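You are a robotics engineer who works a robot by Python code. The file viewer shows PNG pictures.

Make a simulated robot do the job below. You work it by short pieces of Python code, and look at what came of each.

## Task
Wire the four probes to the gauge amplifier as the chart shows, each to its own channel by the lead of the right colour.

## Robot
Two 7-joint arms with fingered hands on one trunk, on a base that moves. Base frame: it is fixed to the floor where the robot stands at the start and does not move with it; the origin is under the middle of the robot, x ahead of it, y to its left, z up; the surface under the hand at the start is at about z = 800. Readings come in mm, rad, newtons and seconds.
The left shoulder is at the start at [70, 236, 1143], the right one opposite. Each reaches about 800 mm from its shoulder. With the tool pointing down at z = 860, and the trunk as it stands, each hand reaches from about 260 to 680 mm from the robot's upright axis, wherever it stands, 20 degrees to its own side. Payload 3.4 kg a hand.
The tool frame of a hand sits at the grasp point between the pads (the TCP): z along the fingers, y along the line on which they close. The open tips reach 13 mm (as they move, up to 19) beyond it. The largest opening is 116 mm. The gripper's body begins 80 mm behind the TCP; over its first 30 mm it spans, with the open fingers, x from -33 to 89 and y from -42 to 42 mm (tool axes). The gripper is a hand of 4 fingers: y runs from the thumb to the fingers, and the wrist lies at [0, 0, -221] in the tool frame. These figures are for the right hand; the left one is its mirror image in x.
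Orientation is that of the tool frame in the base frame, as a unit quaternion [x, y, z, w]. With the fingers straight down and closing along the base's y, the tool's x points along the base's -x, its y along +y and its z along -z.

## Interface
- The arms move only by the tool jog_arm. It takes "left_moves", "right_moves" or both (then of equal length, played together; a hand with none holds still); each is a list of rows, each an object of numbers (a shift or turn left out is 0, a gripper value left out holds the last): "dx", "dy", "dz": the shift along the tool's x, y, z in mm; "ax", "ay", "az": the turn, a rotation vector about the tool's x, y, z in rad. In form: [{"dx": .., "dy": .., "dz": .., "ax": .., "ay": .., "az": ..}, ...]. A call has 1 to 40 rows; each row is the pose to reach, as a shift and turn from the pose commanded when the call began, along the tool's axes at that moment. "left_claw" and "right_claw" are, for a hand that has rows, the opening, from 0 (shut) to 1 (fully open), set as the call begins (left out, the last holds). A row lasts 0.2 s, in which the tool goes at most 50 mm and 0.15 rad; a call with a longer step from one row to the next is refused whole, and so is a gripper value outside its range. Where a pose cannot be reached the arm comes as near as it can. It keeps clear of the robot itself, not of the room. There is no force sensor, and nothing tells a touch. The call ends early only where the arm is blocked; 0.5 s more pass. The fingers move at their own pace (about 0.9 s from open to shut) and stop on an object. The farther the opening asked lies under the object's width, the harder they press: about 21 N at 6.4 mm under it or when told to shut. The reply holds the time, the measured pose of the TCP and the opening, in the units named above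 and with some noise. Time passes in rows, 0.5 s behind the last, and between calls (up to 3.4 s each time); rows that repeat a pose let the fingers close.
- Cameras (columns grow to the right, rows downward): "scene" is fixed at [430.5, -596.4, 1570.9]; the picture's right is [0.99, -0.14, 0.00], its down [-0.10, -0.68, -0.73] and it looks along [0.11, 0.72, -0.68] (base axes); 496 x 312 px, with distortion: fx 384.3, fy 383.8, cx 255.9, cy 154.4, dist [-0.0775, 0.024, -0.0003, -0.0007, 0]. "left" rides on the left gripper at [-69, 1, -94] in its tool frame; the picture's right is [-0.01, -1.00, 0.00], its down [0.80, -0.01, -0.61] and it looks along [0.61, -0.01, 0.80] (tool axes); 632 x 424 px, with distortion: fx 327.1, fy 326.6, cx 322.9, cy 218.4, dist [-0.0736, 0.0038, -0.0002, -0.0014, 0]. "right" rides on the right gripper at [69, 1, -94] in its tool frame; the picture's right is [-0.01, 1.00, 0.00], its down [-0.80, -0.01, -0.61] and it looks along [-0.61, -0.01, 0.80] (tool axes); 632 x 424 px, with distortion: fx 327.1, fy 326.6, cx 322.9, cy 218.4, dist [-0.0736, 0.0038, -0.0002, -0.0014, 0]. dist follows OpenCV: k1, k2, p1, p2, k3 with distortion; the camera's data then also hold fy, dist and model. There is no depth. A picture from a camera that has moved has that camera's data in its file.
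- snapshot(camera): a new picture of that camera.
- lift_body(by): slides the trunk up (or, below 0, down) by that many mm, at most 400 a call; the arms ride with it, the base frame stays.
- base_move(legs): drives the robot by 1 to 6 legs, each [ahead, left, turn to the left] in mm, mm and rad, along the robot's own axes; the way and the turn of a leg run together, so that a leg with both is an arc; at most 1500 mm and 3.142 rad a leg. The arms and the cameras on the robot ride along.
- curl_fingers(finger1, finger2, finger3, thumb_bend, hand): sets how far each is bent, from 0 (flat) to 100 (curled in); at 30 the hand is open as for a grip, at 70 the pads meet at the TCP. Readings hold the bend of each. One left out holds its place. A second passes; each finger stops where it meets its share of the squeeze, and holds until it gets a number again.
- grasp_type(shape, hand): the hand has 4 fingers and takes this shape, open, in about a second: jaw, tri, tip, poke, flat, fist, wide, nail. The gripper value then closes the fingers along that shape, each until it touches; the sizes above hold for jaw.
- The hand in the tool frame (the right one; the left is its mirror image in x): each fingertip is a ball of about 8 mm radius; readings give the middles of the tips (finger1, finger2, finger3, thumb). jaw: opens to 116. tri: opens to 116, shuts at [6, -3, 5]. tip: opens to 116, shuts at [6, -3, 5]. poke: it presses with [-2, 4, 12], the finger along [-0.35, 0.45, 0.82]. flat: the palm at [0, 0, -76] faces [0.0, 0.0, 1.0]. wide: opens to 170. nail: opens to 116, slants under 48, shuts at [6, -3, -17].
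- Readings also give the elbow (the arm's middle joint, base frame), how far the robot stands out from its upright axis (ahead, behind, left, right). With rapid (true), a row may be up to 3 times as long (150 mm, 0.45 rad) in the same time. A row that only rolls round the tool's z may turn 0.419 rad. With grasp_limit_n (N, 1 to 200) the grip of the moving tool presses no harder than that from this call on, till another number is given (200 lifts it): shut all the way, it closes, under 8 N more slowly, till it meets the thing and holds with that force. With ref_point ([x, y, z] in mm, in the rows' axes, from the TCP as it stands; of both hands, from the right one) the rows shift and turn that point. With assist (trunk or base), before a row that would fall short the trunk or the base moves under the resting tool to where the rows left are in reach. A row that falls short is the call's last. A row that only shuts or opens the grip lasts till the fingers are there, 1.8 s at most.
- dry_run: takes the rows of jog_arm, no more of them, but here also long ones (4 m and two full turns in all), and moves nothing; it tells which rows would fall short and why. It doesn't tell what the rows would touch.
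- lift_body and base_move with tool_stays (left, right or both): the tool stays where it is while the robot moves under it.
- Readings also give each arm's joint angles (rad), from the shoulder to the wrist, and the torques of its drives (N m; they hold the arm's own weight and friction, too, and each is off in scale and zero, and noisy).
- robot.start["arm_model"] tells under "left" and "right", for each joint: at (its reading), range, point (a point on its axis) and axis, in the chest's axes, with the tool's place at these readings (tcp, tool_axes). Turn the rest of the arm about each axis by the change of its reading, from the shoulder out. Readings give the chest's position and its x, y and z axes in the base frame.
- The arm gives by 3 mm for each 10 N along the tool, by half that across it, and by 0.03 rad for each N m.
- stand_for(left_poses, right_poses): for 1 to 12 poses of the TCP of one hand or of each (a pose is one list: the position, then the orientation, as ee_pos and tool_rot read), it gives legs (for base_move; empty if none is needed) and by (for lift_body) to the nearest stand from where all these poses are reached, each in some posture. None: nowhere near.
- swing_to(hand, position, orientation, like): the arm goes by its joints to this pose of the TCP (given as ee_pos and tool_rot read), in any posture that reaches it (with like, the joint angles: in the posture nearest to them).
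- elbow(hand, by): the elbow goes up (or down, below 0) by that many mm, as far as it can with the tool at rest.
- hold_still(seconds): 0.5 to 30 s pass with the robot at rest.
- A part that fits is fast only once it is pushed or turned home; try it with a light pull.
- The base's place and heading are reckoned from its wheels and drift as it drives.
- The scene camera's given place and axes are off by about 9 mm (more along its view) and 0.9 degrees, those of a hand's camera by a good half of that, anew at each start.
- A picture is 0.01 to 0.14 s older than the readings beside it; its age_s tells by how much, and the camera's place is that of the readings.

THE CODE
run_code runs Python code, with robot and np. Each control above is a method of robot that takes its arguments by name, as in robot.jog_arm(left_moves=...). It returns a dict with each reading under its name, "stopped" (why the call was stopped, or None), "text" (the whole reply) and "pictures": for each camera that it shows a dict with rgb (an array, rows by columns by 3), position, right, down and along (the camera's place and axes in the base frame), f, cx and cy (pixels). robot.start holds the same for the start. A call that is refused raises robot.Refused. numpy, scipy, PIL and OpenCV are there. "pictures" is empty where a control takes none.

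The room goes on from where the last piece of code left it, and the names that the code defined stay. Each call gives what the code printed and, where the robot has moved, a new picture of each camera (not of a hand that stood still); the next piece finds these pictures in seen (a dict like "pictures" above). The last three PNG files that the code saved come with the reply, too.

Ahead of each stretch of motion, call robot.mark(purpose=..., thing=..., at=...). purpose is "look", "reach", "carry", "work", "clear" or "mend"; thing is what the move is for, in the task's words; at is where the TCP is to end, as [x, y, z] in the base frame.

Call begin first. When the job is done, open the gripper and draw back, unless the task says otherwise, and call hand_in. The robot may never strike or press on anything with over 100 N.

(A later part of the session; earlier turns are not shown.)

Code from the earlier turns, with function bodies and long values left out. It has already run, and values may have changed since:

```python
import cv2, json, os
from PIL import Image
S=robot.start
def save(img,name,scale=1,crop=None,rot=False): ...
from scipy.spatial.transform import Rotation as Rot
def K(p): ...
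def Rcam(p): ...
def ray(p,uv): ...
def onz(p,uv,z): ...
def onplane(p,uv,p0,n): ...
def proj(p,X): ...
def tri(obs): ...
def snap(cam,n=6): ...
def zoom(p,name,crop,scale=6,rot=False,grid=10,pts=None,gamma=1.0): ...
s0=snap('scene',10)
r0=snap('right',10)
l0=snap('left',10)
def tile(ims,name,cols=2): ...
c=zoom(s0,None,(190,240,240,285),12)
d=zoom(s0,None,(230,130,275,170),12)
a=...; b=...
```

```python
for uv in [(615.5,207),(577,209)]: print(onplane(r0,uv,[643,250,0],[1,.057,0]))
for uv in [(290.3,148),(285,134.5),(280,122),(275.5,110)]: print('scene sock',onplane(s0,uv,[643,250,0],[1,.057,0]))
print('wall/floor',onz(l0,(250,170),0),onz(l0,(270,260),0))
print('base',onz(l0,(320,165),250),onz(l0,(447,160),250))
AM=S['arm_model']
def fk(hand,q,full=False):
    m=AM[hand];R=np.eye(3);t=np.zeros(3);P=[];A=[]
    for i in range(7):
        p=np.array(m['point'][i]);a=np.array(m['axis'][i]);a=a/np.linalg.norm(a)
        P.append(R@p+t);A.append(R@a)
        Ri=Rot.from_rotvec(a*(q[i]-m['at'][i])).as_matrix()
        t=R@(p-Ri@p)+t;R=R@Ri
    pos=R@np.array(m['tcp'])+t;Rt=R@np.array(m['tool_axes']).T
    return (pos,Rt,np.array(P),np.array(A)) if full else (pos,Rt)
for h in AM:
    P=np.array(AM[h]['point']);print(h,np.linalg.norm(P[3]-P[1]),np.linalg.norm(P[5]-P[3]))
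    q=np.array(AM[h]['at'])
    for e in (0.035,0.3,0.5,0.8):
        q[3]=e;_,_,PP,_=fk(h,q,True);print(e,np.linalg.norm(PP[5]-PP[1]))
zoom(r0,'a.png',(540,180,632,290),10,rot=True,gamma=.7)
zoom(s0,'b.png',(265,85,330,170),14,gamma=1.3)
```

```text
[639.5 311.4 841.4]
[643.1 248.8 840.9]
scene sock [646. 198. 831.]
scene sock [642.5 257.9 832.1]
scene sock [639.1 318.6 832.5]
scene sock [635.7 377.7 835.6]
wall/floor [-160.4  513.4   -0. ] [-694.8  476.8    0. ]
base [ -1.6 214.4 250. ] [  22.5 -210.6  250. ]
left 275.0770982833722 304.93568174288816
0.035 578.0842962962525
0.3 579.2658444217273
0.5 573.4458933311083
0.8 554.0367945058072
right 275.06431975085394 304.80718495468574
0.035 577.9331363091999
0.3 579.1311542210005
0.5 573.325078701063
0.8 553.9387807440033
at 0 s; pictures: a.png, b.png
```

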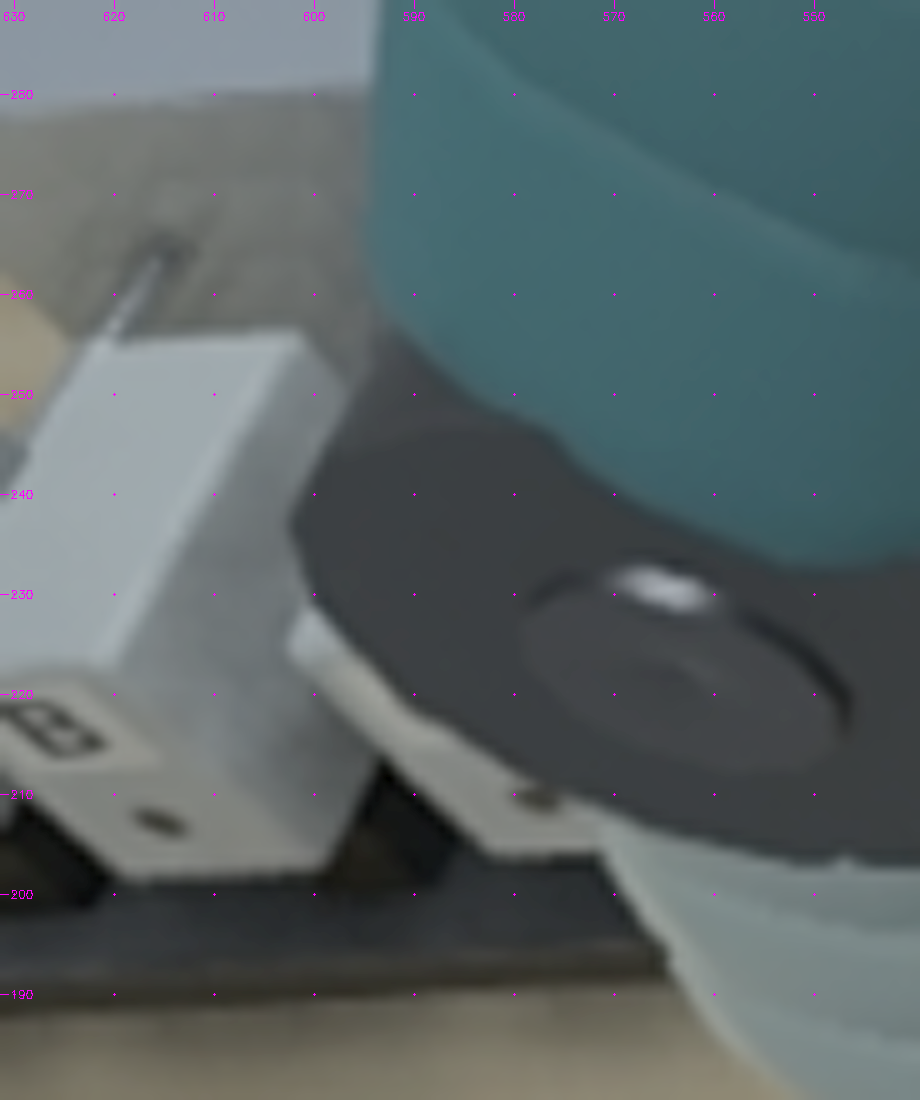

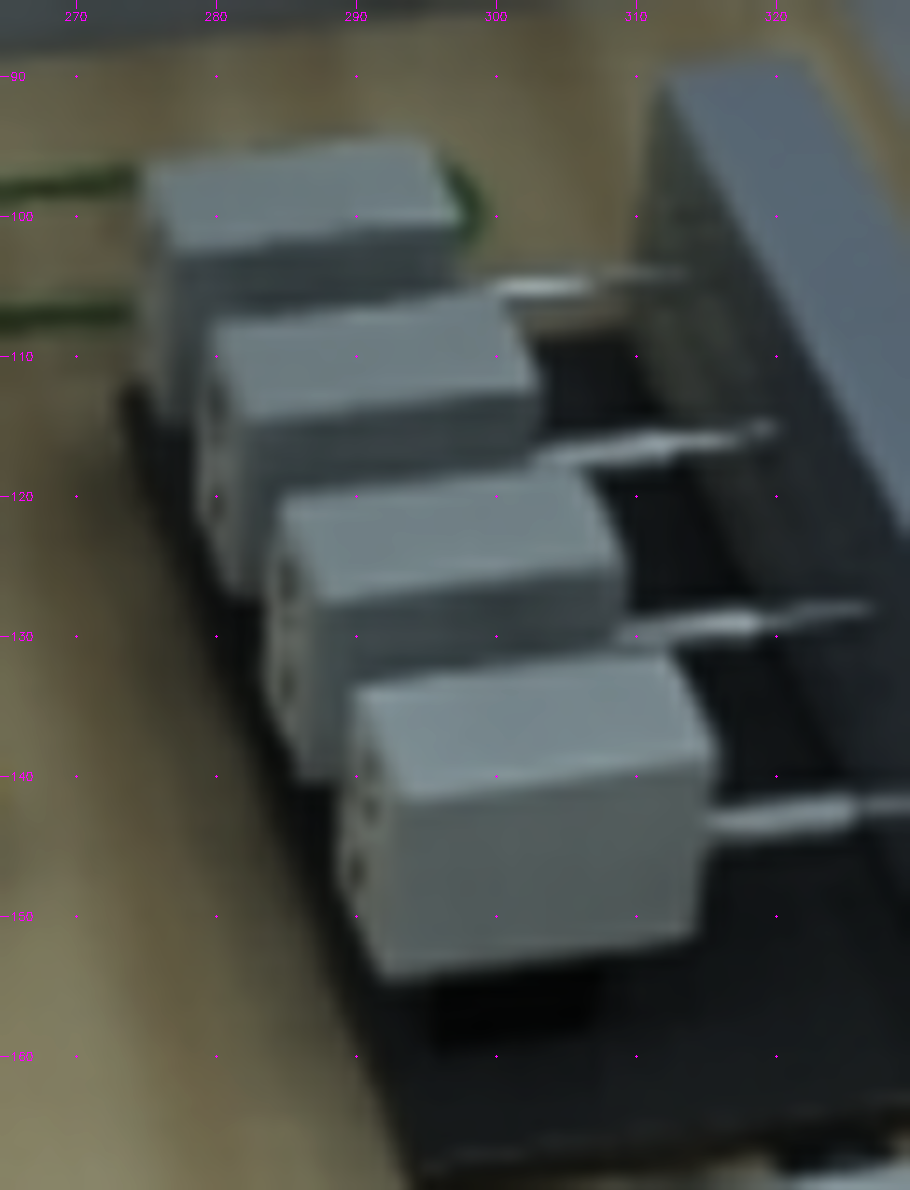

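```python
def Rtool(hand,psi,tilt,roll=0):
    # plug heading psi (deg), hand leaning back by tilt (deg), camera behind the plug; roll about plug axis
    t=np.radians(tilt)
    z=np.array([np.sin(t),0,-np.cos(t)]); x=np.array([-np.cos(t),0,-np.sin(t)])
    if hand=='left': x=-x
    R=np.c_[x,np.cross(z,x),z]
    return Rot.from_euler('z',psi,degrees=True).as_matrix()@Rot.from_euler('x',roll,degrees=True).as_matrix()@R
CMD={h:[np.array(S[h+'_ee_pos'],float),Rot.from_quat(S[h+'_tool_rot']).as_matrix()] for h in ('left','right')}
def rows_for(hand,poses):
    p0,R0=CMD[hand];rows=[]
    for p,R in poses:
        d=R0.T@(np.array(p)-p0);a=Rot.from_matrix(R0.T@R).as_rotvec()
        rows.append(dict(dx=float(d[0]),dy=float(d[1]),dz=float(d[2]),ax=float(a[0]),ay=float(a[1]),az=float(a[2])))
    return rows
def ik_all(hand,p,R,chest,flip=False,n=60,seed=0):
    from scipy.optimize import least_squares
    m=AM[hand];rg=np.array(m['range']);out=[]
    q=np.array(m['at'])
    if flip: q[4]+=np.pi*(1 if q[4]<0 else -1);q[5]*=-.8
    else: q[5]*=.8
    for j2 in (0.1,0.3,0.5,0.7,0.9):
        best=None
        for j7 in (-2,0,2):
            q0=q.copy();q0[6]=j7;q0[0]=1.2
            def f(x):
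                pp,RR,P,_=fk(hand,x,True)
                return np.r_[pp+chest-p,300*Rot.from_matrix(RR@R.T).as_rotvec(),20*(x[1]-j2)]
            lo=rg[:,0].copy();hi=rg[:,1].copy();lo[6]=-7;hi[6]=7
            r=least_squares(f,np.clip(q0,lo+1e-3,hi-1e-3),bounds=(lo,hi))
            if best is None or r.cost<best.cost-1e-6: best=r
            if r.cost<1e-3: break
        x=best.x.copy();x[6]=(x[6]+np.pi)%(2*np.pi)-np.pi
        out.append((x,np.linalg.norm(best.fun[:6]),fk(hand,x,True)[2][3]+chest))
    return out
T={'blue bar':([360,190,812],126),'blue usb':([400,228,812],133),'yel bar':([568,260,812],62),'yel usb':([528,265,812],70),'red bar':([428,-120,812],-99),'grn bar':([373,472,812],182),'grn usb':([375,425,812],183),'A':([618,372,845],3),'D':([628,187,845],3),'ch1':([635,0,850],3),'ch4':([645,-158,850],3)}
for k,(p,psi) in T.items():
    o=ik_all('left',np.array(p,float),Rtool('left',psi,25),np.array([20,-130,1143.]))
    for x,e,el in (o[0],o[2],o[4]): print(k,np.round(x,2).tolist(),round(e,1),el)
```

```text
blue bar [2.02, 0.83, -2.57, 2.03, -1.51, 1.3, -1.5] 1.9 [ 273.4  296.9 1208.4]
blue bar [2.03, 0.84, -2.57, 2.03, -1.52, 1.31, -1.5] 0.9 [ 272.2  298.1 1208.1]
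blue bar [1.96, 0.9, -2.48, 2.03, -1.57, 1.37, -1.5] 0.0 [ 265.   309.1 1193.1]
blue usb [2.0, 0.84, -2.57, 1.8, -1.42, 1.31, -1.63] 1.7 [ 273.3  298.8 1202.7]
blue usb [2.0, 0.84, -2.57, 1.8, -1.43, 1.31, -1.63] 0.8 [ 272.3  299.8 1202.6]
blue usb [1.94, 0.9, -2.48, 1.81, -1.48, 1.37, -1.62] 0.0 [ 265.9  309.1 1190. ]
yel bar [1.92, 0.69, -2.57, 1.49, -1.68, 0.96, -2.79] 1.2 [ 301.4  268.7 1197.8]
yel bar [1.93, 0.7, -2.57, 1.5, -1.69, 0.96, -2.79] 0.4 [ 300.7  269.6 1198. ]
yel bar [1.61, 0.9, -2.04, 1.5, -1.97, 1.22, -2.87] 0.0 [ 277.   304.2 1138.7]
yel usb [1.96, 0.78, -2.57, 1.64, -1.76, 1.05, -2.61] 1.4 [ 284.9  287.6 1200.5]
yel usb [1.97, 0.79, -2.57, 1.64, -1.76, 1.05, -2.61] 0.6 [ 284.1  288.5 1200.5]
yel usb [1.83, 0.9, -2.34, 1.64, -1.88, 1.17, -2.64] 0.0 [ 271.4  307.3 1172.7]
red bar [0.34, 0.1, -0.5, 1.81, -2.45, 1.85, 0.58] 0.0 [203.2 119.5 894.5]
red bar [1.71, 0.5, -2.15, 1.81, -1.26, 0.68, 0.91] 0.0 [ 337.9  215.8 1163.5]
red bar [1.22, 0.63, -1.57, 1.81, -1.66, 1.07, 0.97] 0.5 [ 310.2  243.3 1061.2]
grn bar [0.6, 0.89, -0.09, 0.86, -2.58, 2.01, -2.07] 3.3 [ 208.7  317.4 1017. ]
grn bar [0.59, 0.91, -0.12, 0.87, -2.54, 2.01, -2.05] 1.6 [ 205.5  320.  1018.3]
grn bar [0.58, 0.93, -0.13, 0.89, -2.51, 2.01, -2.04] 0.1 [ 203.   322.  1019.5]
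grn usb [0.47, 1.02, -0.28, 1.13, -2.2, 2.01, -1.78] 2.0 [ 179.8  335.  1023.2]
grn usb [0.47, 1.03, -0.29, 1.13, -2.19, 2.01, -1.77] 1.1 [ 179.2  335.6 1023.9]
grn usb [0.47, 1.03, -0.29, 1.13, -2.19, 2.01, -1.77] 0.3 [ 178.6  336.2 1024.7]
A [0.69, 0.42, 0.33, 1.12, -2.86, 1.51, 1.16] 0.3 [264.4 226.1 971.3]
A [0.67, 0.5, 0.22, 1.12, -2.74, 1.49, 1.23] 0.0 [255.6 242.3 974.6]
A [0.72, 0.9, -0.44, 1.12, -2.16, 1.25, 1.52] 0.0 [ 225.2  312.5 1026.3]
D [0.56, 0.3, -0.06, 1.48, -2.86, 1.59, 1.65] 0.2 [250.  183.7 936.2]
D [0.59, 0.5, -0.29, 1.48, -2.64, 1.52, 1.83] 0.0 [246.7 229.8 957.2]
D [1.69, 0.9, -2.05, 1.48, -1.77, 0.85, 2.33] 0.0 [ 276.8  304.2 1153.4]
ch1 [0.74, 0.17, -0.56, 1.41, -2.86, 1.6, 2.13] 0.1 [287.8 136.6 958.3]
ch1 [1.5, 0.5, -1.76, 1.41, -1.99, 1.12, 2.68] 0.0 [ 339.2  212.2 1120.8]
ch1 [1.37, 0.51, -1.57, 1.41, -2.11, 1.21, 2.62] 0.7 [ 333.8  215.5 1092.9]
ch4 [1.37, -0.04, -1.57, 0.9, -2.12, 1.23, 2.66] 0.4 [ 353.6   66.3 1090.1]
ch4 [1.37, -0.03, -1.57, 0.91, -2.12, 1.23, 2.67] 1.4 [ 353.9   68.2 1089.9]
ch4 [1.37, -0.03, -1.57, 0.93, -2.12, 1.23, 2.67] 2.5 [ 354.1   70.1 1089.8]
at 0 s; pictures: none, as the robot has not moved
```

```python
LOG=[]
def show(r,hands=('left','right')):
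    print('t',r['time_s'],'stopped',r['stopped'])
    for h in hands:
        R=Rot.from_quat(r[h+'_tool_rot']).as_matrix();p=np.array(r[h+'_ee_pos'])
        print(h,'pos',p,'err',p-CMD[h][0],'rot err deg',np.degrees(Rot.from_matrix(R@CMD[h][1].T).as_rotvec()),'w',r[h+'_gripper_width'],'bend',r[h+'_bend'])
        print('   tips',r[h+'_fingertips'],'\n   q',r[h+'_joint angles'],'elbow',r[h+'_elbow'],'tq',r[h+'_joint torques'])
    print('chest',r['chest position'],'base',r['robot x, y, heading'],'out',r['stands out'])
robot.mark(purpose='reach',thing='red lead, flat plug',at=[380,-122,812])
r=robot.grasp_type(shape='tip',hand='right');show(r,['right'])
print(robot.snapshot(camera='right')['text'])
```

```text
t 0.9 stopped None
right pos [ 441.2 -127.6 1119.5] err [0.5 0.1 0.1] rot err deg [0.  0.1 0. ] w 115.7 bend [30.0, 30.0, 30.0, 30.0]
   tips [[19.2, 66.1, 4.6], [-19.1, 65.6, 5.0], [-19.8, -66.1, 5.2], [19.1, -66.5, 4.7]] 
   q [1.789, 0.586, -1.223, 1.66, 1.815, -2.012, -0.41] elbow [303.8, -364.8, 1206.1] tq [14.17, -1.4, 4.34, -1.3, 0.02, -0.04, -0.05]
chest [3.3, 0.5, 1143.4] base [-1.0, 1.5, 0.0] out [547.0, 263.0, 484.0, 437.0]
taken
at 1 s; pictures: scene
```

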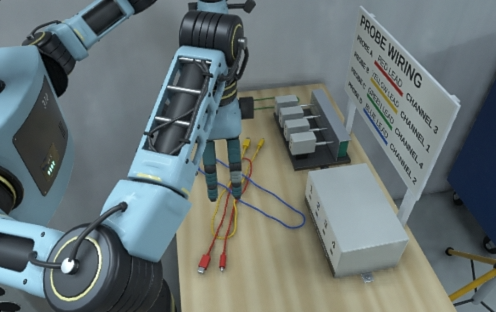

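```python
from scipy.spatial.transform import Slerp
def path(hand,wps,v=40,w=0.14,ease=True,minrows=1):
    # wps: list of (pos,R); corner-rounded, eased path from the commanded pose
    P=[CMD[hand][0]]+[np.array(a,float) for a,b in wps];Rs=[CMD[hand][1]]+[b for a,b in wps]
    seg=[max(np.linalg.norm(P[i+1]-P[i])/v,Rot.from_matrix(Rs[i].T@Rs[i+1]).magnitude()/w,1e-6) for i in range(len(P)-1)]
    s=np.r_[0,np.cumsum(seg)];sl=Slerp(s,Rot.from_matrix(Rs));L=s[-1]
    n=max(int(np.ceil(L))+(2 if ease and L>1.5 else 0),minrows)
    wt=np.ones(n)
    if ease and L>1.5:
        wt[0]=.5;wt[-1]=.35
        if n>3: wt[-2]=.75
    ss=np.minimum(np.cumsum(wt)/wt.sum()*L,L)
    return [(np.array([np.interp(x,s,[p[k] for p in P]) for k in range(3)]),sl(x).as_matrix()) for x in ss]
LAST={}
def go(hand,poses,claw=None,quiet=False,**kw):
    a={hand+'_moves':rows_for(hand,poses)}
    if claw is not None: a[hand+'_claw']=float(claw)
    r=robot.jog_arm(**a,**kw)
    CMD[hand]=[np.array(poses[-1][0],float),poses[-1][1]]
    LAST['r']=r;LOG.append((hand,r))
    if not quiet: show(r,[hand])
    if r['stopped'] or 'short' in r['text']: print(r['text'][:600])
    return r
def dry(hand,poses):
    r=robot.dry_run(**{hand+'_moves':rows_for(hand,poses)});print(r['text'][:900]);return r
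Rg=Rtool('right',-114,25)
pg=np.array([382,-120,812.])
pre=pg-Rg[:,2]*70
ps=path('right',[(pre,Rg)]);print(len(ps),pre)
dry('right',ps+[(pg,Rg)])
dry('right',[(pre,Rg),(pg,Rg),([500,-110,900],Rtool('right',-50,25)),([600,-108,850],Rtool('right',3,25)),([650,-105,850],Rtool('right',3,25))])
q=robot.snapshot(camera='right');print(q.keys(),q['pictures']['right']['position'],robot.snapshot(camera='right')['pictures']['right']['position'])
```

```text
17 [394.  -93.  875.4]
every row is in reach
right fingertips at the last pose, as now bent (base frame): [[448.0, -132.0, 799.0], [434.0, -164.0, 816.0], [314.0, -110.0, 815.0], [328.0, -79.0, 799.0]]
every row is in reach
right fingertips at the last pose, as now bent (base frame): [[631.0, -39.0, 838.0], [666.0, -37.0, 854.0], [673.0, -169.0, 854.0], [638.0, -171.0, 838.0]]
dict_keys(['stopped', 'text', 'taken', 'pictures']) [ 373.  -124.6 1215. ] [ 373.  -124.6 1215. ]
at 1 s; pictures: scene
```

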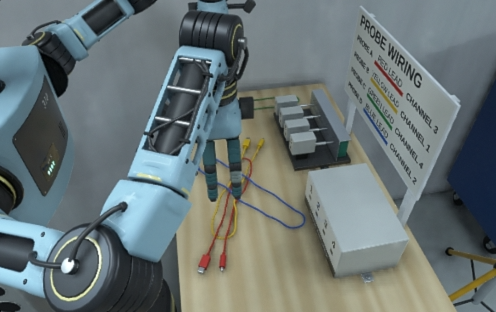

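```python
PICS={}
def look(hand,name,n=6):
    p=snap(hand,n);r=LAST['r'];p['hand']=hand;p['cmd']=[CMD[hand][0].copy(),CMD[hand][1].copy()]
    p['ee']=np.array(r[hand+'_ee_pos'],float);p['Ree']=Rot.from_quat(r[hand+'_tool_rot']).as_matrix();p['q']=np.array(r[hand+'_joint angles']);p['tips']=np.array(r[hand+'_fingertips']);p['r']={k:v for k,v in r.items() if k!='pictures'}
    PICS[name]=p;return p
for nm,p,h in (('r0',r0,'right'),('l0',l0,'left')):
    p['hand']=h;p['cmd']=[CMD[h][0].copy(),CMD[h][1].copy()];p['ee']=np.array(S[h+'_ee_pos'],float);p['Ree']=Rot.from_quat(S[h+'_tool_rot']).as_matrix();p['q']=np.array(S[h+'_joint angles']);p['tips']=np.array(S[h+'_fingertips']);PICS[nm]=p
robot.mark(purpose='reach',thing='red lead, flat plug',at=[382,-120,812])
r=go('right',ps,claw=0.33)
r1=look('right','r1');l1=snap('left');s1=snap('scene')
zoom(r1,'a.png',(0,0,632,424),2.4,rot=True,grid=50)
tile([zoom(l1,None,(480,20,632,200),5,grid=0),zoom(s1,None,(150,150,270,300),6,grid=0)],'b.png')
```

```text
t 5.5 stopped None
right pos [394.5 -92.1 874.9] err [ 0.5  0.9 -0.5] rot err deg [-0.2  0.1  0.2] w 38.9 bend [57.0, 57.0, 57.0, 57.0]
   tips [[19.4, 27.5, 5.3], [-18.9, 26.9, 4.6], [-18.3, -27.2, 6.1], [19.4, -27.1, 4.3]] 
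   q [1.674, 0.274, -1.895, 1.66, 1.733, -1.7, 1.766] elbow [339.7, -282.1, 1163.3] tq [14.59, 0.35, 4.34, -1.18, 0.09, -0.28, 0.01]
chest [3.5, 0.6, 1145.6] base [-1.0, 1.5, 0.0] out [547.0, 263.0, 484.0, 348.0]
at 5 s; pictures: scene, right, a.png, b.png
```

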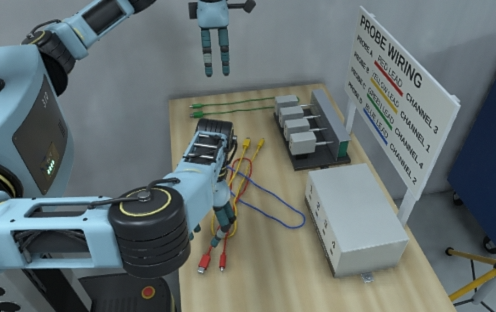

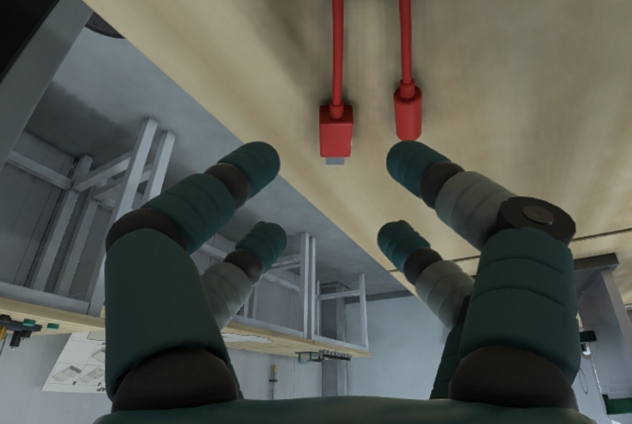

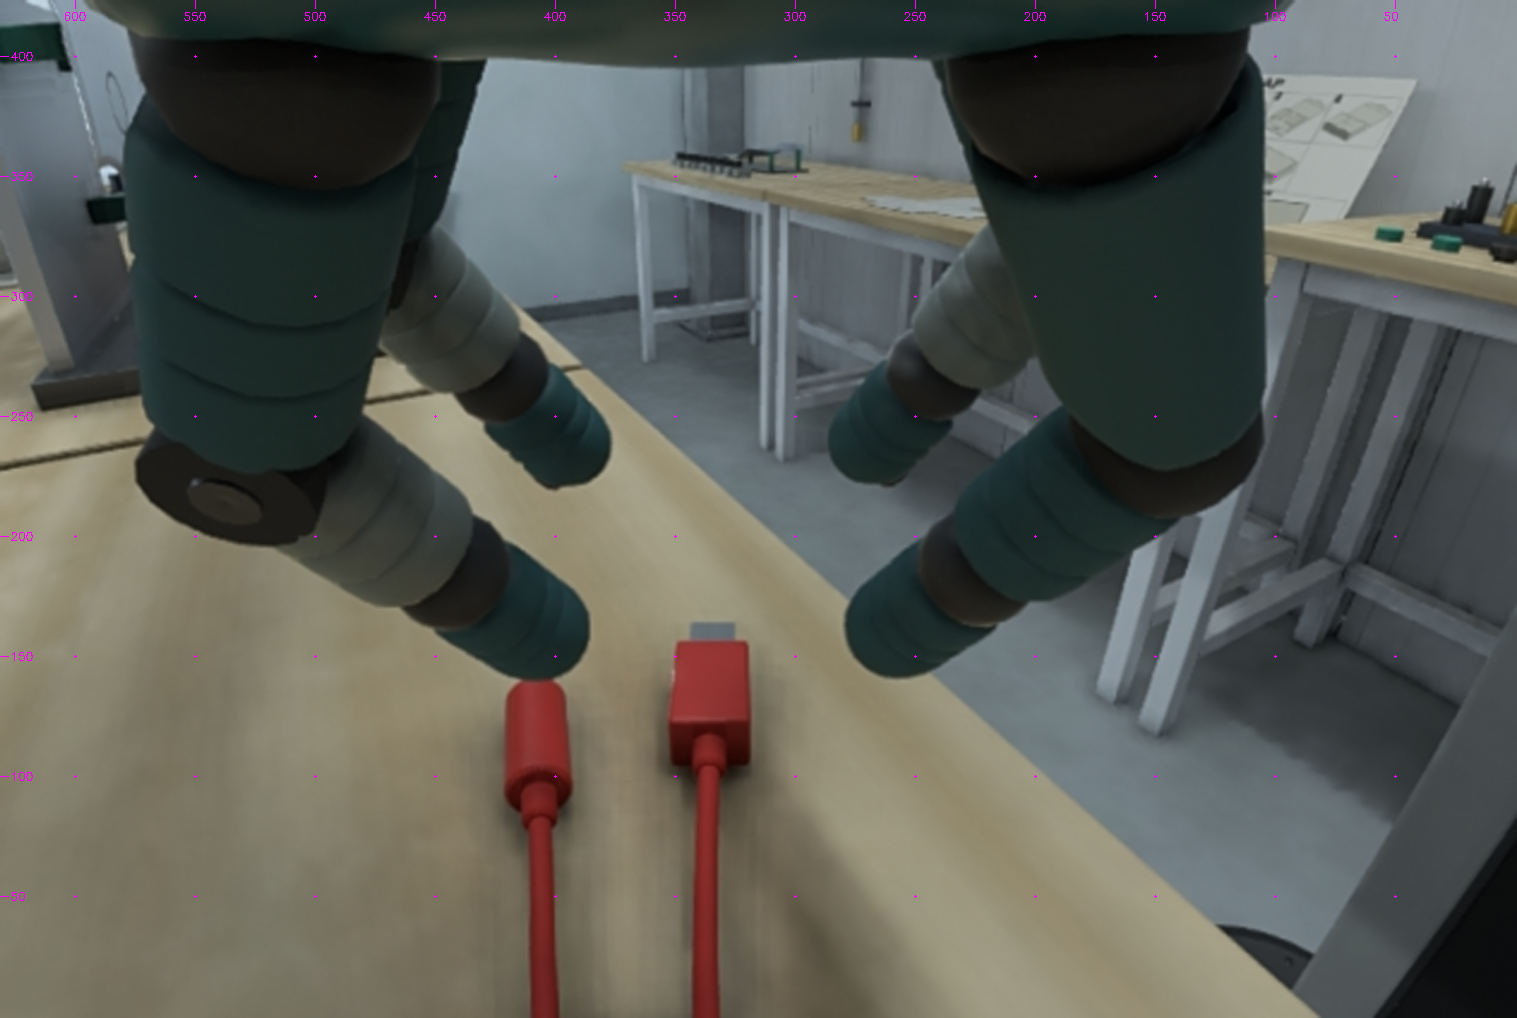

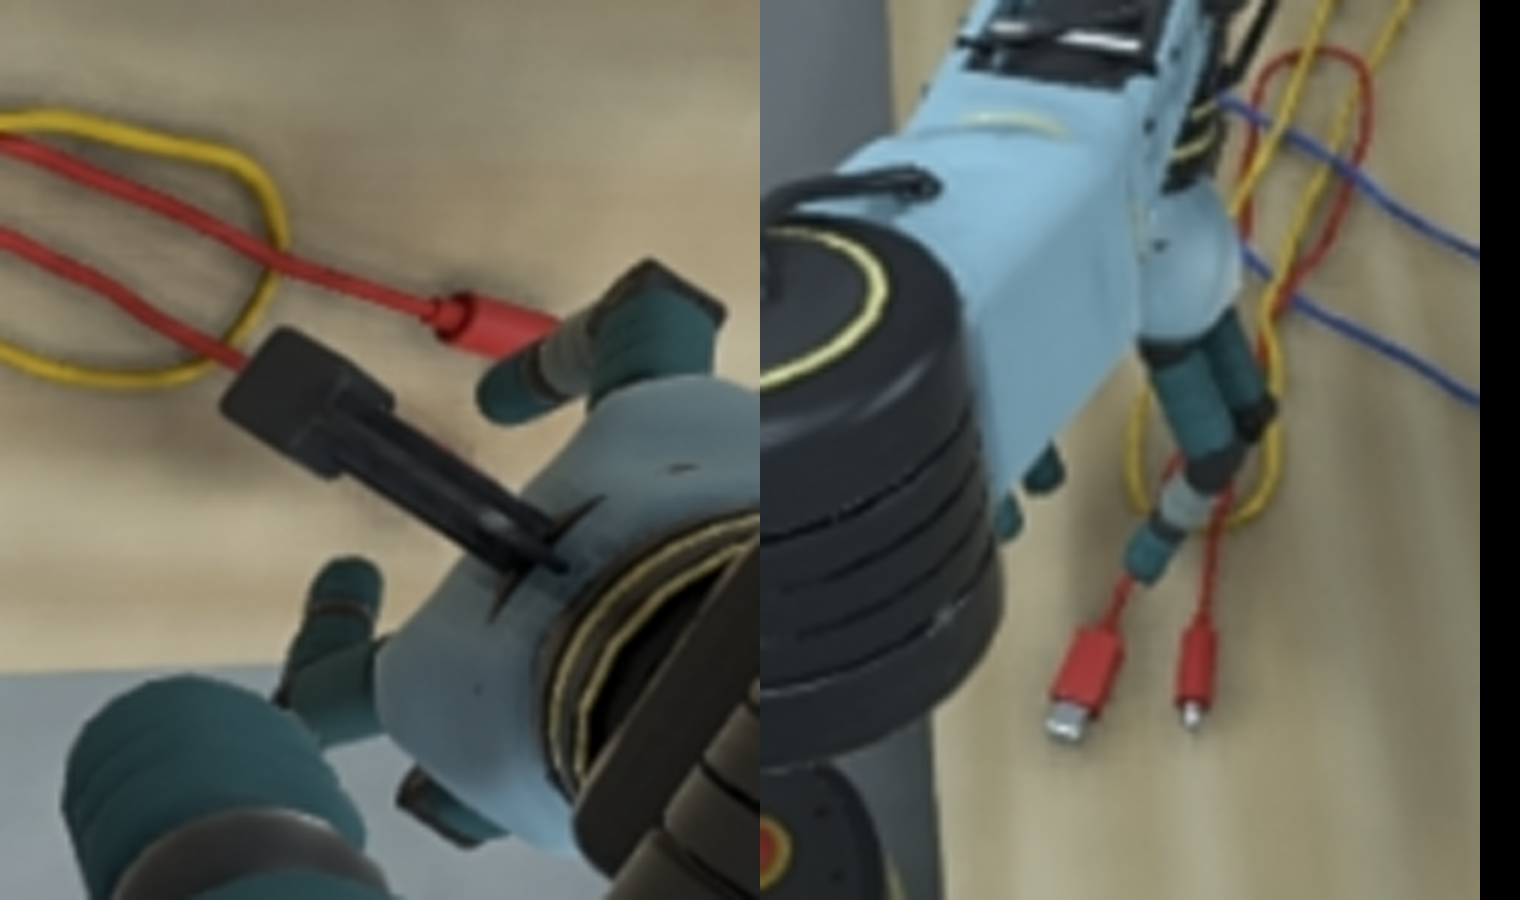

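```python
def camtool(p):
    return p['Ree'].T@(np.array(p['position'])-p['ee']),p['Ree'].T@Rcam(p)
for n in ('r0','r1','l0'): c,R=camtool(PICS[n]);print(n,np.round(c,2).tolist(),np.round(R.T,4).tolist())
def sph_outline(p,C,rad,n=36):
    o=np.array(p['position']);d=C-o;L=np.linalg.norm(d);d/=L
    a=np.cross(d,Rcam(p)[:,1]);a/=np.linalg.norm(a);b=np.cross(d,a)
    rr=rad*np.sqrt(1-(rad/L)**2);cc=o+d*(L-rad**2/L);t=np.linspace(0,2*np.pi,n,endpoint=False)
    return proj(p,cc+rr*(np.outer(np.cos(t),a)+np.outer(np.sin(t),b)))
pts=np.vstack([sph_outline(r1,r1['ee']+r1['Ree']@t,8) for t in r1['tips']])
zoom(r1,'a.png',(220,70,450,280),6,rot=True,pts=pts)
zoom(r1,'b.png',(305,70,435,180),11,rot=True,grid=5)
pts=np.vstack([sph_outline(r0,r0['ee']+r0['Ree']@t,8) for t in r0['tips']])
tile([zoom(r0,None,(110,130,220,280),6,rot=True,pts=pts),zoom(r0,None,(450,130,560,280),6,rot=True,pts=pts)],'c.png')
```

```text
r0 [68.9, 2.39, -95.3] [[-0.0104, 0.9999, 0.0003], [-0.7959, -0.0081, -0.6054], [-0.6054, -0.0065, 0.7959]]
r1 [69.67, 0.5, -94.95] [[-0.0111, 0.9999, -0.0], [-0.7939, -0.0088, -0.6079], [-0.6079, -0.0067, 0.794]]
l0 [-68.8, 0.8, -93.5] [[-0.0072, -1.0, -0.0005], [0.7942, -0.0054, -0.6077], [0.6076, -0.0047, 0.7942]]
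at 5 s; pictures: a.png, b.png, c.png
```

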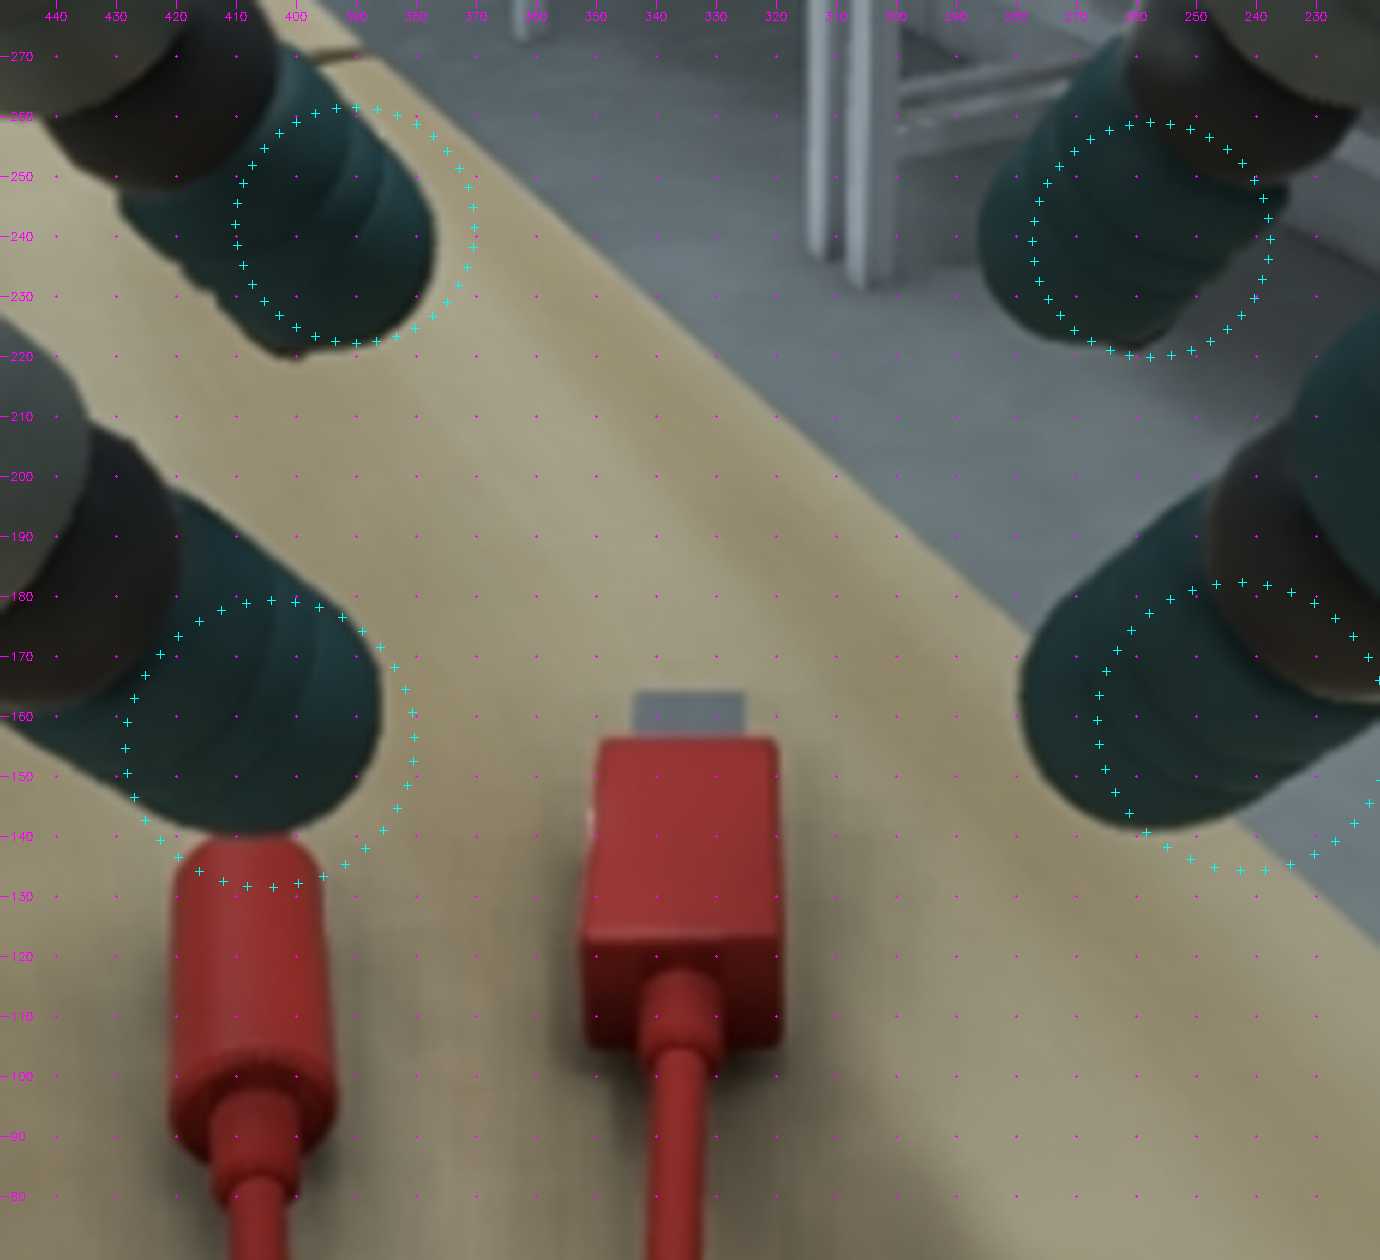

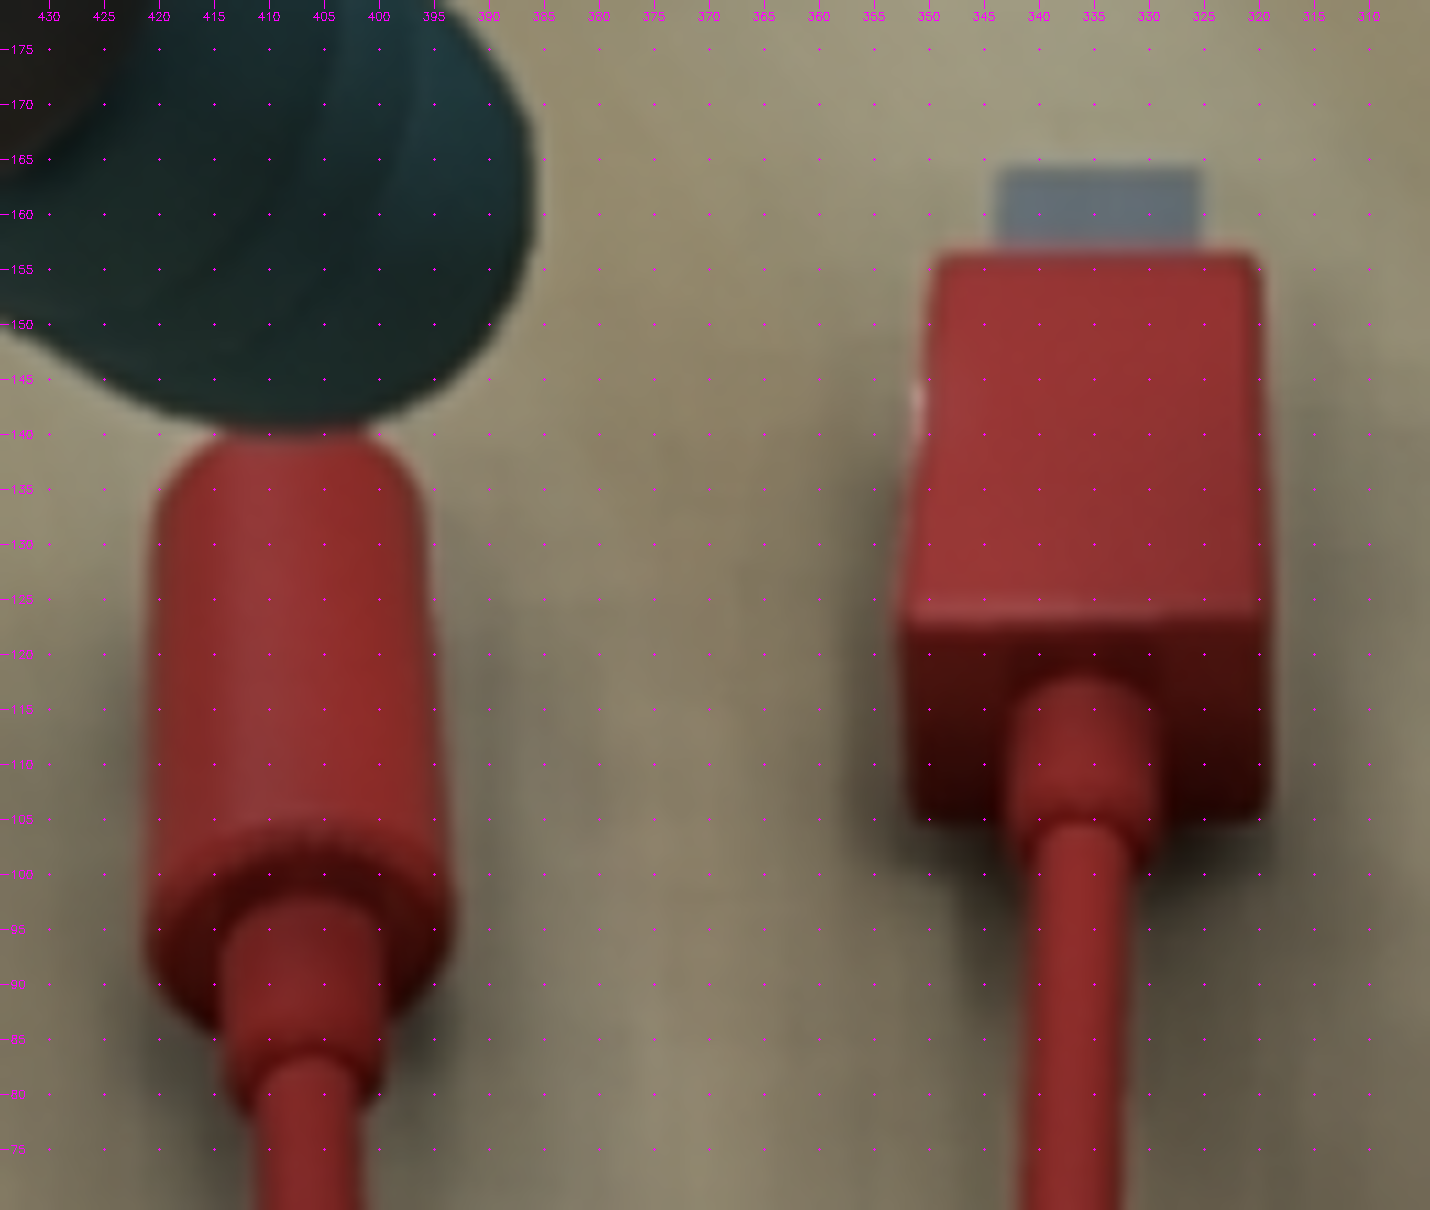

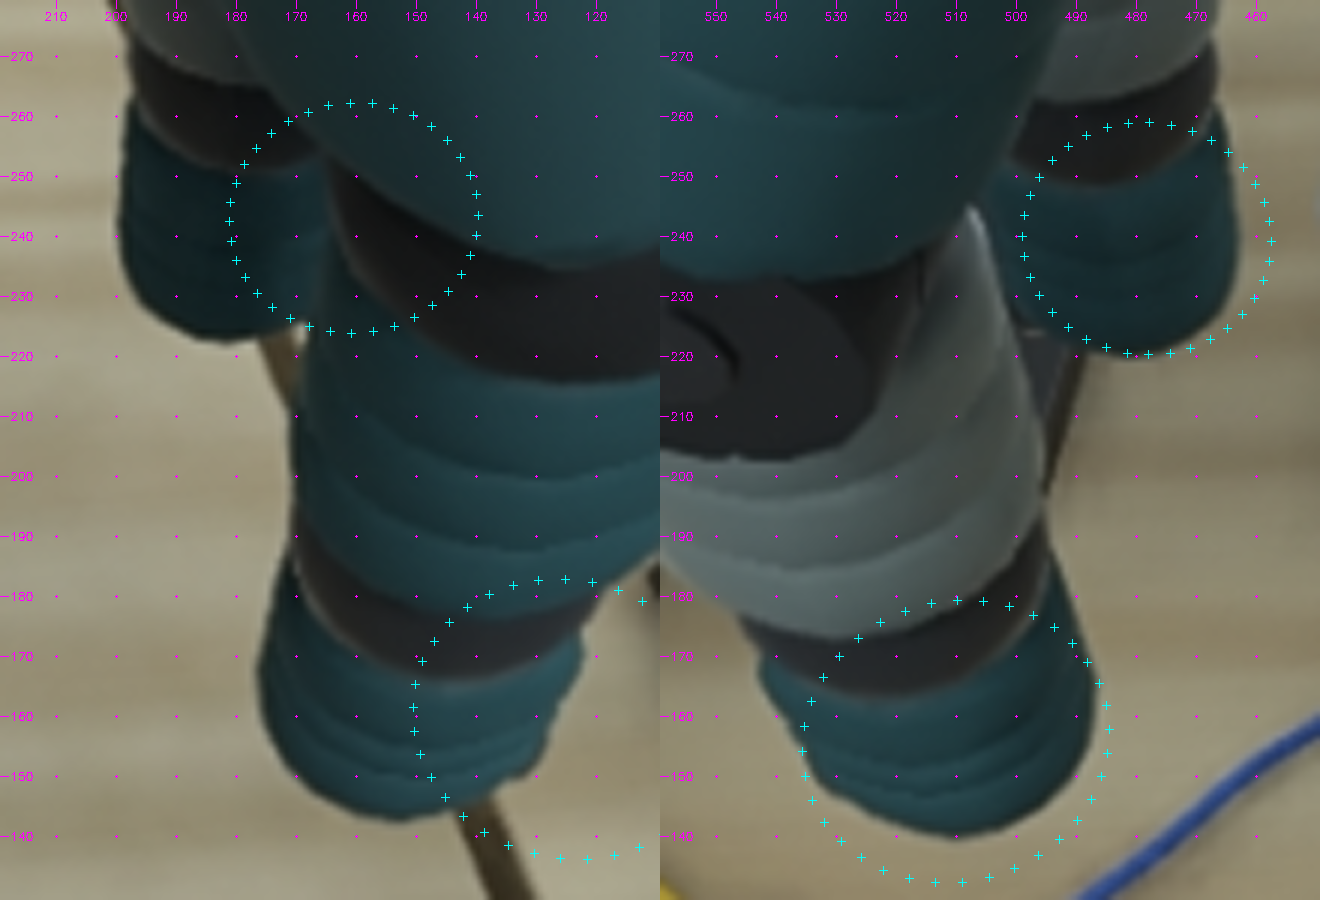

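```python
from scipy.optimize import least_squares
from scipy.ndimage import map_coordinates, gaussian_filter1d
def orth(R): u,s,vt=np.linalg.svd(R);return u@vt
C0={'right':(np.array([69,1,-94.]),orth((camtool(PICS['r0'])[1]+camtool(PICS['r1'])[1])/2)),'left':(np.array([-69,1,-94.]),camtool(PICS['l0'])[1])}
P={};PRI={}
def par(name,val,sig,mean=None):
    P[name]=np.array(val,float).ravel();PRI[name]=(np.array(val if mean is None else mean,float).ravel(),np.ones_like(P[name])*np.array(sig,float))
for h in C0: par('cam_'+h,np.zeros(6),[4,4,4,.008,.008,.008])
def rv(v): return cv2.Rodrigues(np.asarray(v,float))[0]
def toolpose(n):
    p=PICS[n]
    if 'pose_'+n not in P: par('pose_'+n,np.zeros(6),[.5,.5,.5,.0025,.0025,.0025])
    d=P['pose_'+n];t=p['ee']+d[:3];R=rv(d[3:])@p['Ree']
    if p.get('st'):
        s=P[p['st']];Rs=rv(s[3:]);c=np.array([500,100,850.]);t=Rs@(t-c)+c+s[:3];R=Rs@R
    return t,R
def campose(n):
    h=PICS[n]['hand'];t,R=toolpose(n);d=P['cam_'+h]
    return t+R@(C0[h][0]+d[:3]),R@C0[h][1]@rv(d[3:])
def cam(n):
    o,R=campose(n);p=dict(PICS[n]);p['position']=o;p['right'],p['down'],p['along']=R.T;return p
def pj(n,X,cp=None):
    o,R=cp or campose(n);p=PICS[n];c=(np.atleast_2d(X)-o)@R;x=c[:,0]/c[:,2];y=c[:,1]/c[:,2];k1,k2,p1,p2,k3=p['dist'];r2=x*x+y*y;g=1+k1*r2+k2*r2*r2
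    return np.c_[p['f']*(x*g+2*p1*x*y+p2*(r2+2*x*x))+p['cx'],p['fy']*(y*g+p1*(r2+2*y*y)+2*p2*x*y)+p['cy']]
def edges(img,uv,nr,rng=2.5,ming=6):
    img=img.astype(np.float32);s=np.arange(-rng-2.5,rng+2.51,.25);tg=np.c_[-nr[:,1],nr[:,0]];prof=0
    for o in (-.7,0,.7):
        Q=uv[:,None,:]+s[None,:,None]*nr[:,None,:]+o*tg[:,None,:]
        prof=prof+np.stack([map_coordinates(img[...,c],[Q[...,1],Q[...,0]],order=1,mode='nearest') for c in range(3)],-1)/3
    G=gaussian_filter1d(prof,2.2,axis=1,order=1)*4
    G=np.concatenate([G,1.5*(G[...,:1]-G[...,1:2]),1.5*(G[...,2:3]-G[...,1:2])],-1);g=np.linalg.norm(G,axis=-1)
    out=uv.copy();ok=np.zeros(len(uv),bool);H,W=img.shape[:2]
    for i in range(len(uv)):
        gi=g[i];c=[j for j in range(1,len(s)-1) if abs(s[j])<=rng and gi[j]>=gi[j-1] and gi[j]>gi[j+1] and gi[j]>ming]
        if not c or not(2<uv[i,0]<W-3 and 2<uv[i,1]<H-3): continue
        j=max(c,key=lambda j:gi[j]*np.exp(-.5*(s[j]/rng)**2));d=.5*(gi[j-1]-gi[j+1])/(gi[j-1]-2*gi[j]+gi[j+1])
        out[i]=uv[i]+nr[i]*(s[j]+.25*d);ok[i]=True
    return out,ok
OBS={}
class Edge:
    # fn(camera position)-> points, tangents (3D)
    def __init__(s,key,n,fn,sig=.5,mask=None): s.n=n;s.fn=fn;s.sig=sig;s.m=None;s.mask=mask;OBS[key]=s
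    def model(s):
        cp=campose(s.n);X,T=s.fn(cp[0]);uv=pj(s.n,X,cp);t=pj(s.n,X+.1*T,cp)-uv;t/=np.linalg.norm(t,axis=1)[:,None];return uv,np.c_[-t[:,1],t[:,0]]
    def measure(s,rng):
        uv,nr=s.model();s.m,s.ok=edges(PICS[s.n]['rgb'],uv,nr,rng);s.nr=nr
        if s.mask is not None: s.ok&=s.mask(uv)
    def res(s):
        cp=campose(s.n);uv=pj(s.n,s.fn(cp[0])[0],cp);return (((uv-s.m)*s.nr).sum(1)/s.sig)[s.ok]
class Pt:
    def __init__(s,key,n,fn,uv,sig=.5): s.n=n;s.fn=fn;s.m=np.atleast_2d(np.array(uv,float));s.sig=sig;OBS[key]=s
    def measure(s,rng): pass
    def res(s): return ((pj(s.n,s.fn())-s.m)/s.sig).ravel()
def solve(keys,free,rngs=(),verbose=True,cov=False):
    obs=[OBS[k] for k in keys]
    for o in obs: toolpose(o.n)
    free=list(dict.fromkeys(free));sz=np.cumsum([0]+[len(P[k]) for k in free]);sc=np.concatenate([PRI[k][1] for k in free]);mu=np.concatenate([PRI[k][0] for k in free])
    def put(x):
        v=mu+x*sc
        for i,k in enumerate(free): P[k]=v[sz[i]:sz[i+1]]
    def f(x):
        put(x);r=np.concatenate([o.res() for o in obs]);r=np.sign(r)*np.sqrt(4*np.log1p(r*r/4))
        return np.r_[r,x]
    for rng in (rngs or (None,)):
        if rng:
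            for o in obs: o.measure(rng)
        x0=(np.concatenate([P[k] for k in free])-mu)/sc
        r=least_squares(f,x0,method='lm',max_nfev=25*(len(x0)+1),xtol=1e-6,ftol=1e-6);put(r.x)
    sd=np.sqrt(np.diag(np.linalg.inv(r.jac.T@r.jac)))*sc
    if verbose:
        print({k:(len(o.res()),round(float(np.sqrt(np.mean(o.res()**2))*o.sig),2)) for k,o in zip(keys,obs)})
        for i,k in enumerate(free):
            if verbose==2 or not k.startswith('pose_'): print(' ',k,np.round(P[k],3).tolist(),'+-',np.round(sd[sz[i]:sz[i+1]],3).tolist())
def overlay(n,keys,crop,scale=8,name=None,rot=None,**kw):
    if rot is None: rot=True
    a=zoom(PICS[n],None,crop,scale,rot=rot,**kw);H,W=a.shape[:2];x0,y0=max(crop[0],0),max(crop[1],0)
    def T(u,v):
        X=(u-x0+.5)*scale-.5;Y=(v-y0+.5)*scale-.5
        return (int(round(W-1-X)),int(round(H-1-Y))) if rot else (int(round(X)),int(round(Y)))
    for k in keys:
        o=OBS[k]
        if isinstance(o,Edge):
            for u in o.model()[0]: cv2.circle(a,T(*u),2,(0,255,255),-1)
            if o.m is not None:
                for u in o.m[o.ok]: cv2.circle(a,T(*u),1,(255,255,0),-1)
        else:
            for u in pj(n,o.fn()): cv2.drawMarker(a,T(*u),(0,255,255),cv2.MARKER_CROSS,9,1)
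    if name: Image.fromarray(a).save(name)
    return a
par('tipr',[8],[.5])
def tipfn(n,i,a0,a1,k=7):
    # arc of the fingertip ball: angle 0 = towards the grip's middle, 90 = towards the camera side / picture top
    if 'tip_%s_%d'%(n,i) not in P:
        t=PICS[n]['tips'][i];par('tip_%s_%d'%(n,i),[np.sign(t[0])*19,t[1],5],[.15,.4,.3])
    def fn(o):
        t,R=toolpose(n);tp=P['tip_%s_%d'%(n,i)];C=t+R@tp;rad=P['tipr'][0];d=C-o;L=np.linalg.norm(d);d=d/L
        a=-np.sign(tp[1])*R[:,1];a=a-d*(a@d);a/=np.linalg.norm(a);b=np.cross(d,a);b*=np.sign(b@R[:,2])
        an=np.radians(np.linspace(a0,a1,k));rr=rad*np.sqrt(1-(rad/L)**2);cc=o+d*(L-rad**2/L)
        return cc+rr*(np.outer(np.cos(an),a)+np.outer(np.sin(an),b)),np.outer(-np.sin(an),a)+np.outer(np.cos(an),b)
    return fn
def tipc(n,i): return lambda:(lambda t,R:t+R@P['tip_%s_%d'%(n,i)])(*toolpose(n))
keys=[]
for n,cs in (('r0',[(510,162),(485,239),(181,241),(151,165)]),('r1',[(408,163),(395,239),(267.5,240),(257,163)])):
    for i in range(4):
        Edge('t%s%d'%(n,i),n,tipfn(n,i,5,95 if n=='r0' else 75));Pt('c%s%d'%(n,i),n,tipc(n,i),cs[i],1.5);keys.append('%s%d'%(n,i))
solve(['c'+k for k in keys],['cam_right'])
TIPR=['t'+k for k in keys];TIPRP=['tip_%s_%s'%(k[:2],k[2]) for k in keys]
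solve(TIPR,['cam_right','tipr']+TIPRP,(3,2))
overlay('r1',TIPR[4:],(220,120,450,280),6,'a.png');overlay('r0',TIPR[:4],(110,120,560,280),3,'b.png')
```

```text
{'cr00': (2, 1.05), 'cr01': (2, 2.29), 'cr02': (2, 0.67), 'cr03': (2, 0.44), 'cr10': (2, 1.25), 'cr11': (2, 1.18), 'cr12': (2, 1.21), 'cr13': (2, 0.32)}
  cam_right [5.35, -3.198, -6.598, -0.003, -0.004, -0.0] +- [0.832, 0.986, 0.735, 0.007, 0.007, 0.004]
{'tr00': (7, 0.06), 'tr01': (7, 0.2), 'tr02': (7, 0.15), 'tr03': (7, 0.1), 'tr10': (7, 0.17), 'tr11': (7, 0.09), 'tr12': (7, 0.08), 'tr13': (7, 0.11)}
  cam_right [6.09, -3.499, -8.115, -0.006, -0.003, -0.0] +- [0.625, 0.829, 0.755, 0.006, 0.005, 0.002]
  tipr [7.594] +- [0.172]
  tip_r0_0 [18.978, 65.944, 5.009] +- [0.134, 0.282, 0.263]
  tip_r0_1 [-18.928, 66.01, 5.097] +- [0.14, 0.269, 0.25]
  tip_r0_2 [-18.948, -66.401, 5.076] +- [0.14, 0.267, 0.25]
  tip_r0_3 [19.01, -66.34, 5.062] +- [0.134, 0.279, 0.264]
  tip_r1_0 [18.92, 27.268, 4.879] +- [0.13, 0.244, 0.262]
  tip_r1_1 [-18.98, 27.2, 5.031] +- [0.14, 0.225, 0.238]
  tip_r1_2 [-18.986, -27.406, 5.025] +- [0.14, 0.223, 0.239]
  tip_r1_3 [18.926, -27.04, 4.866] +- [0.129, 0.243, 0.262]
at 5 s; pictures: a.png, b.png
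```

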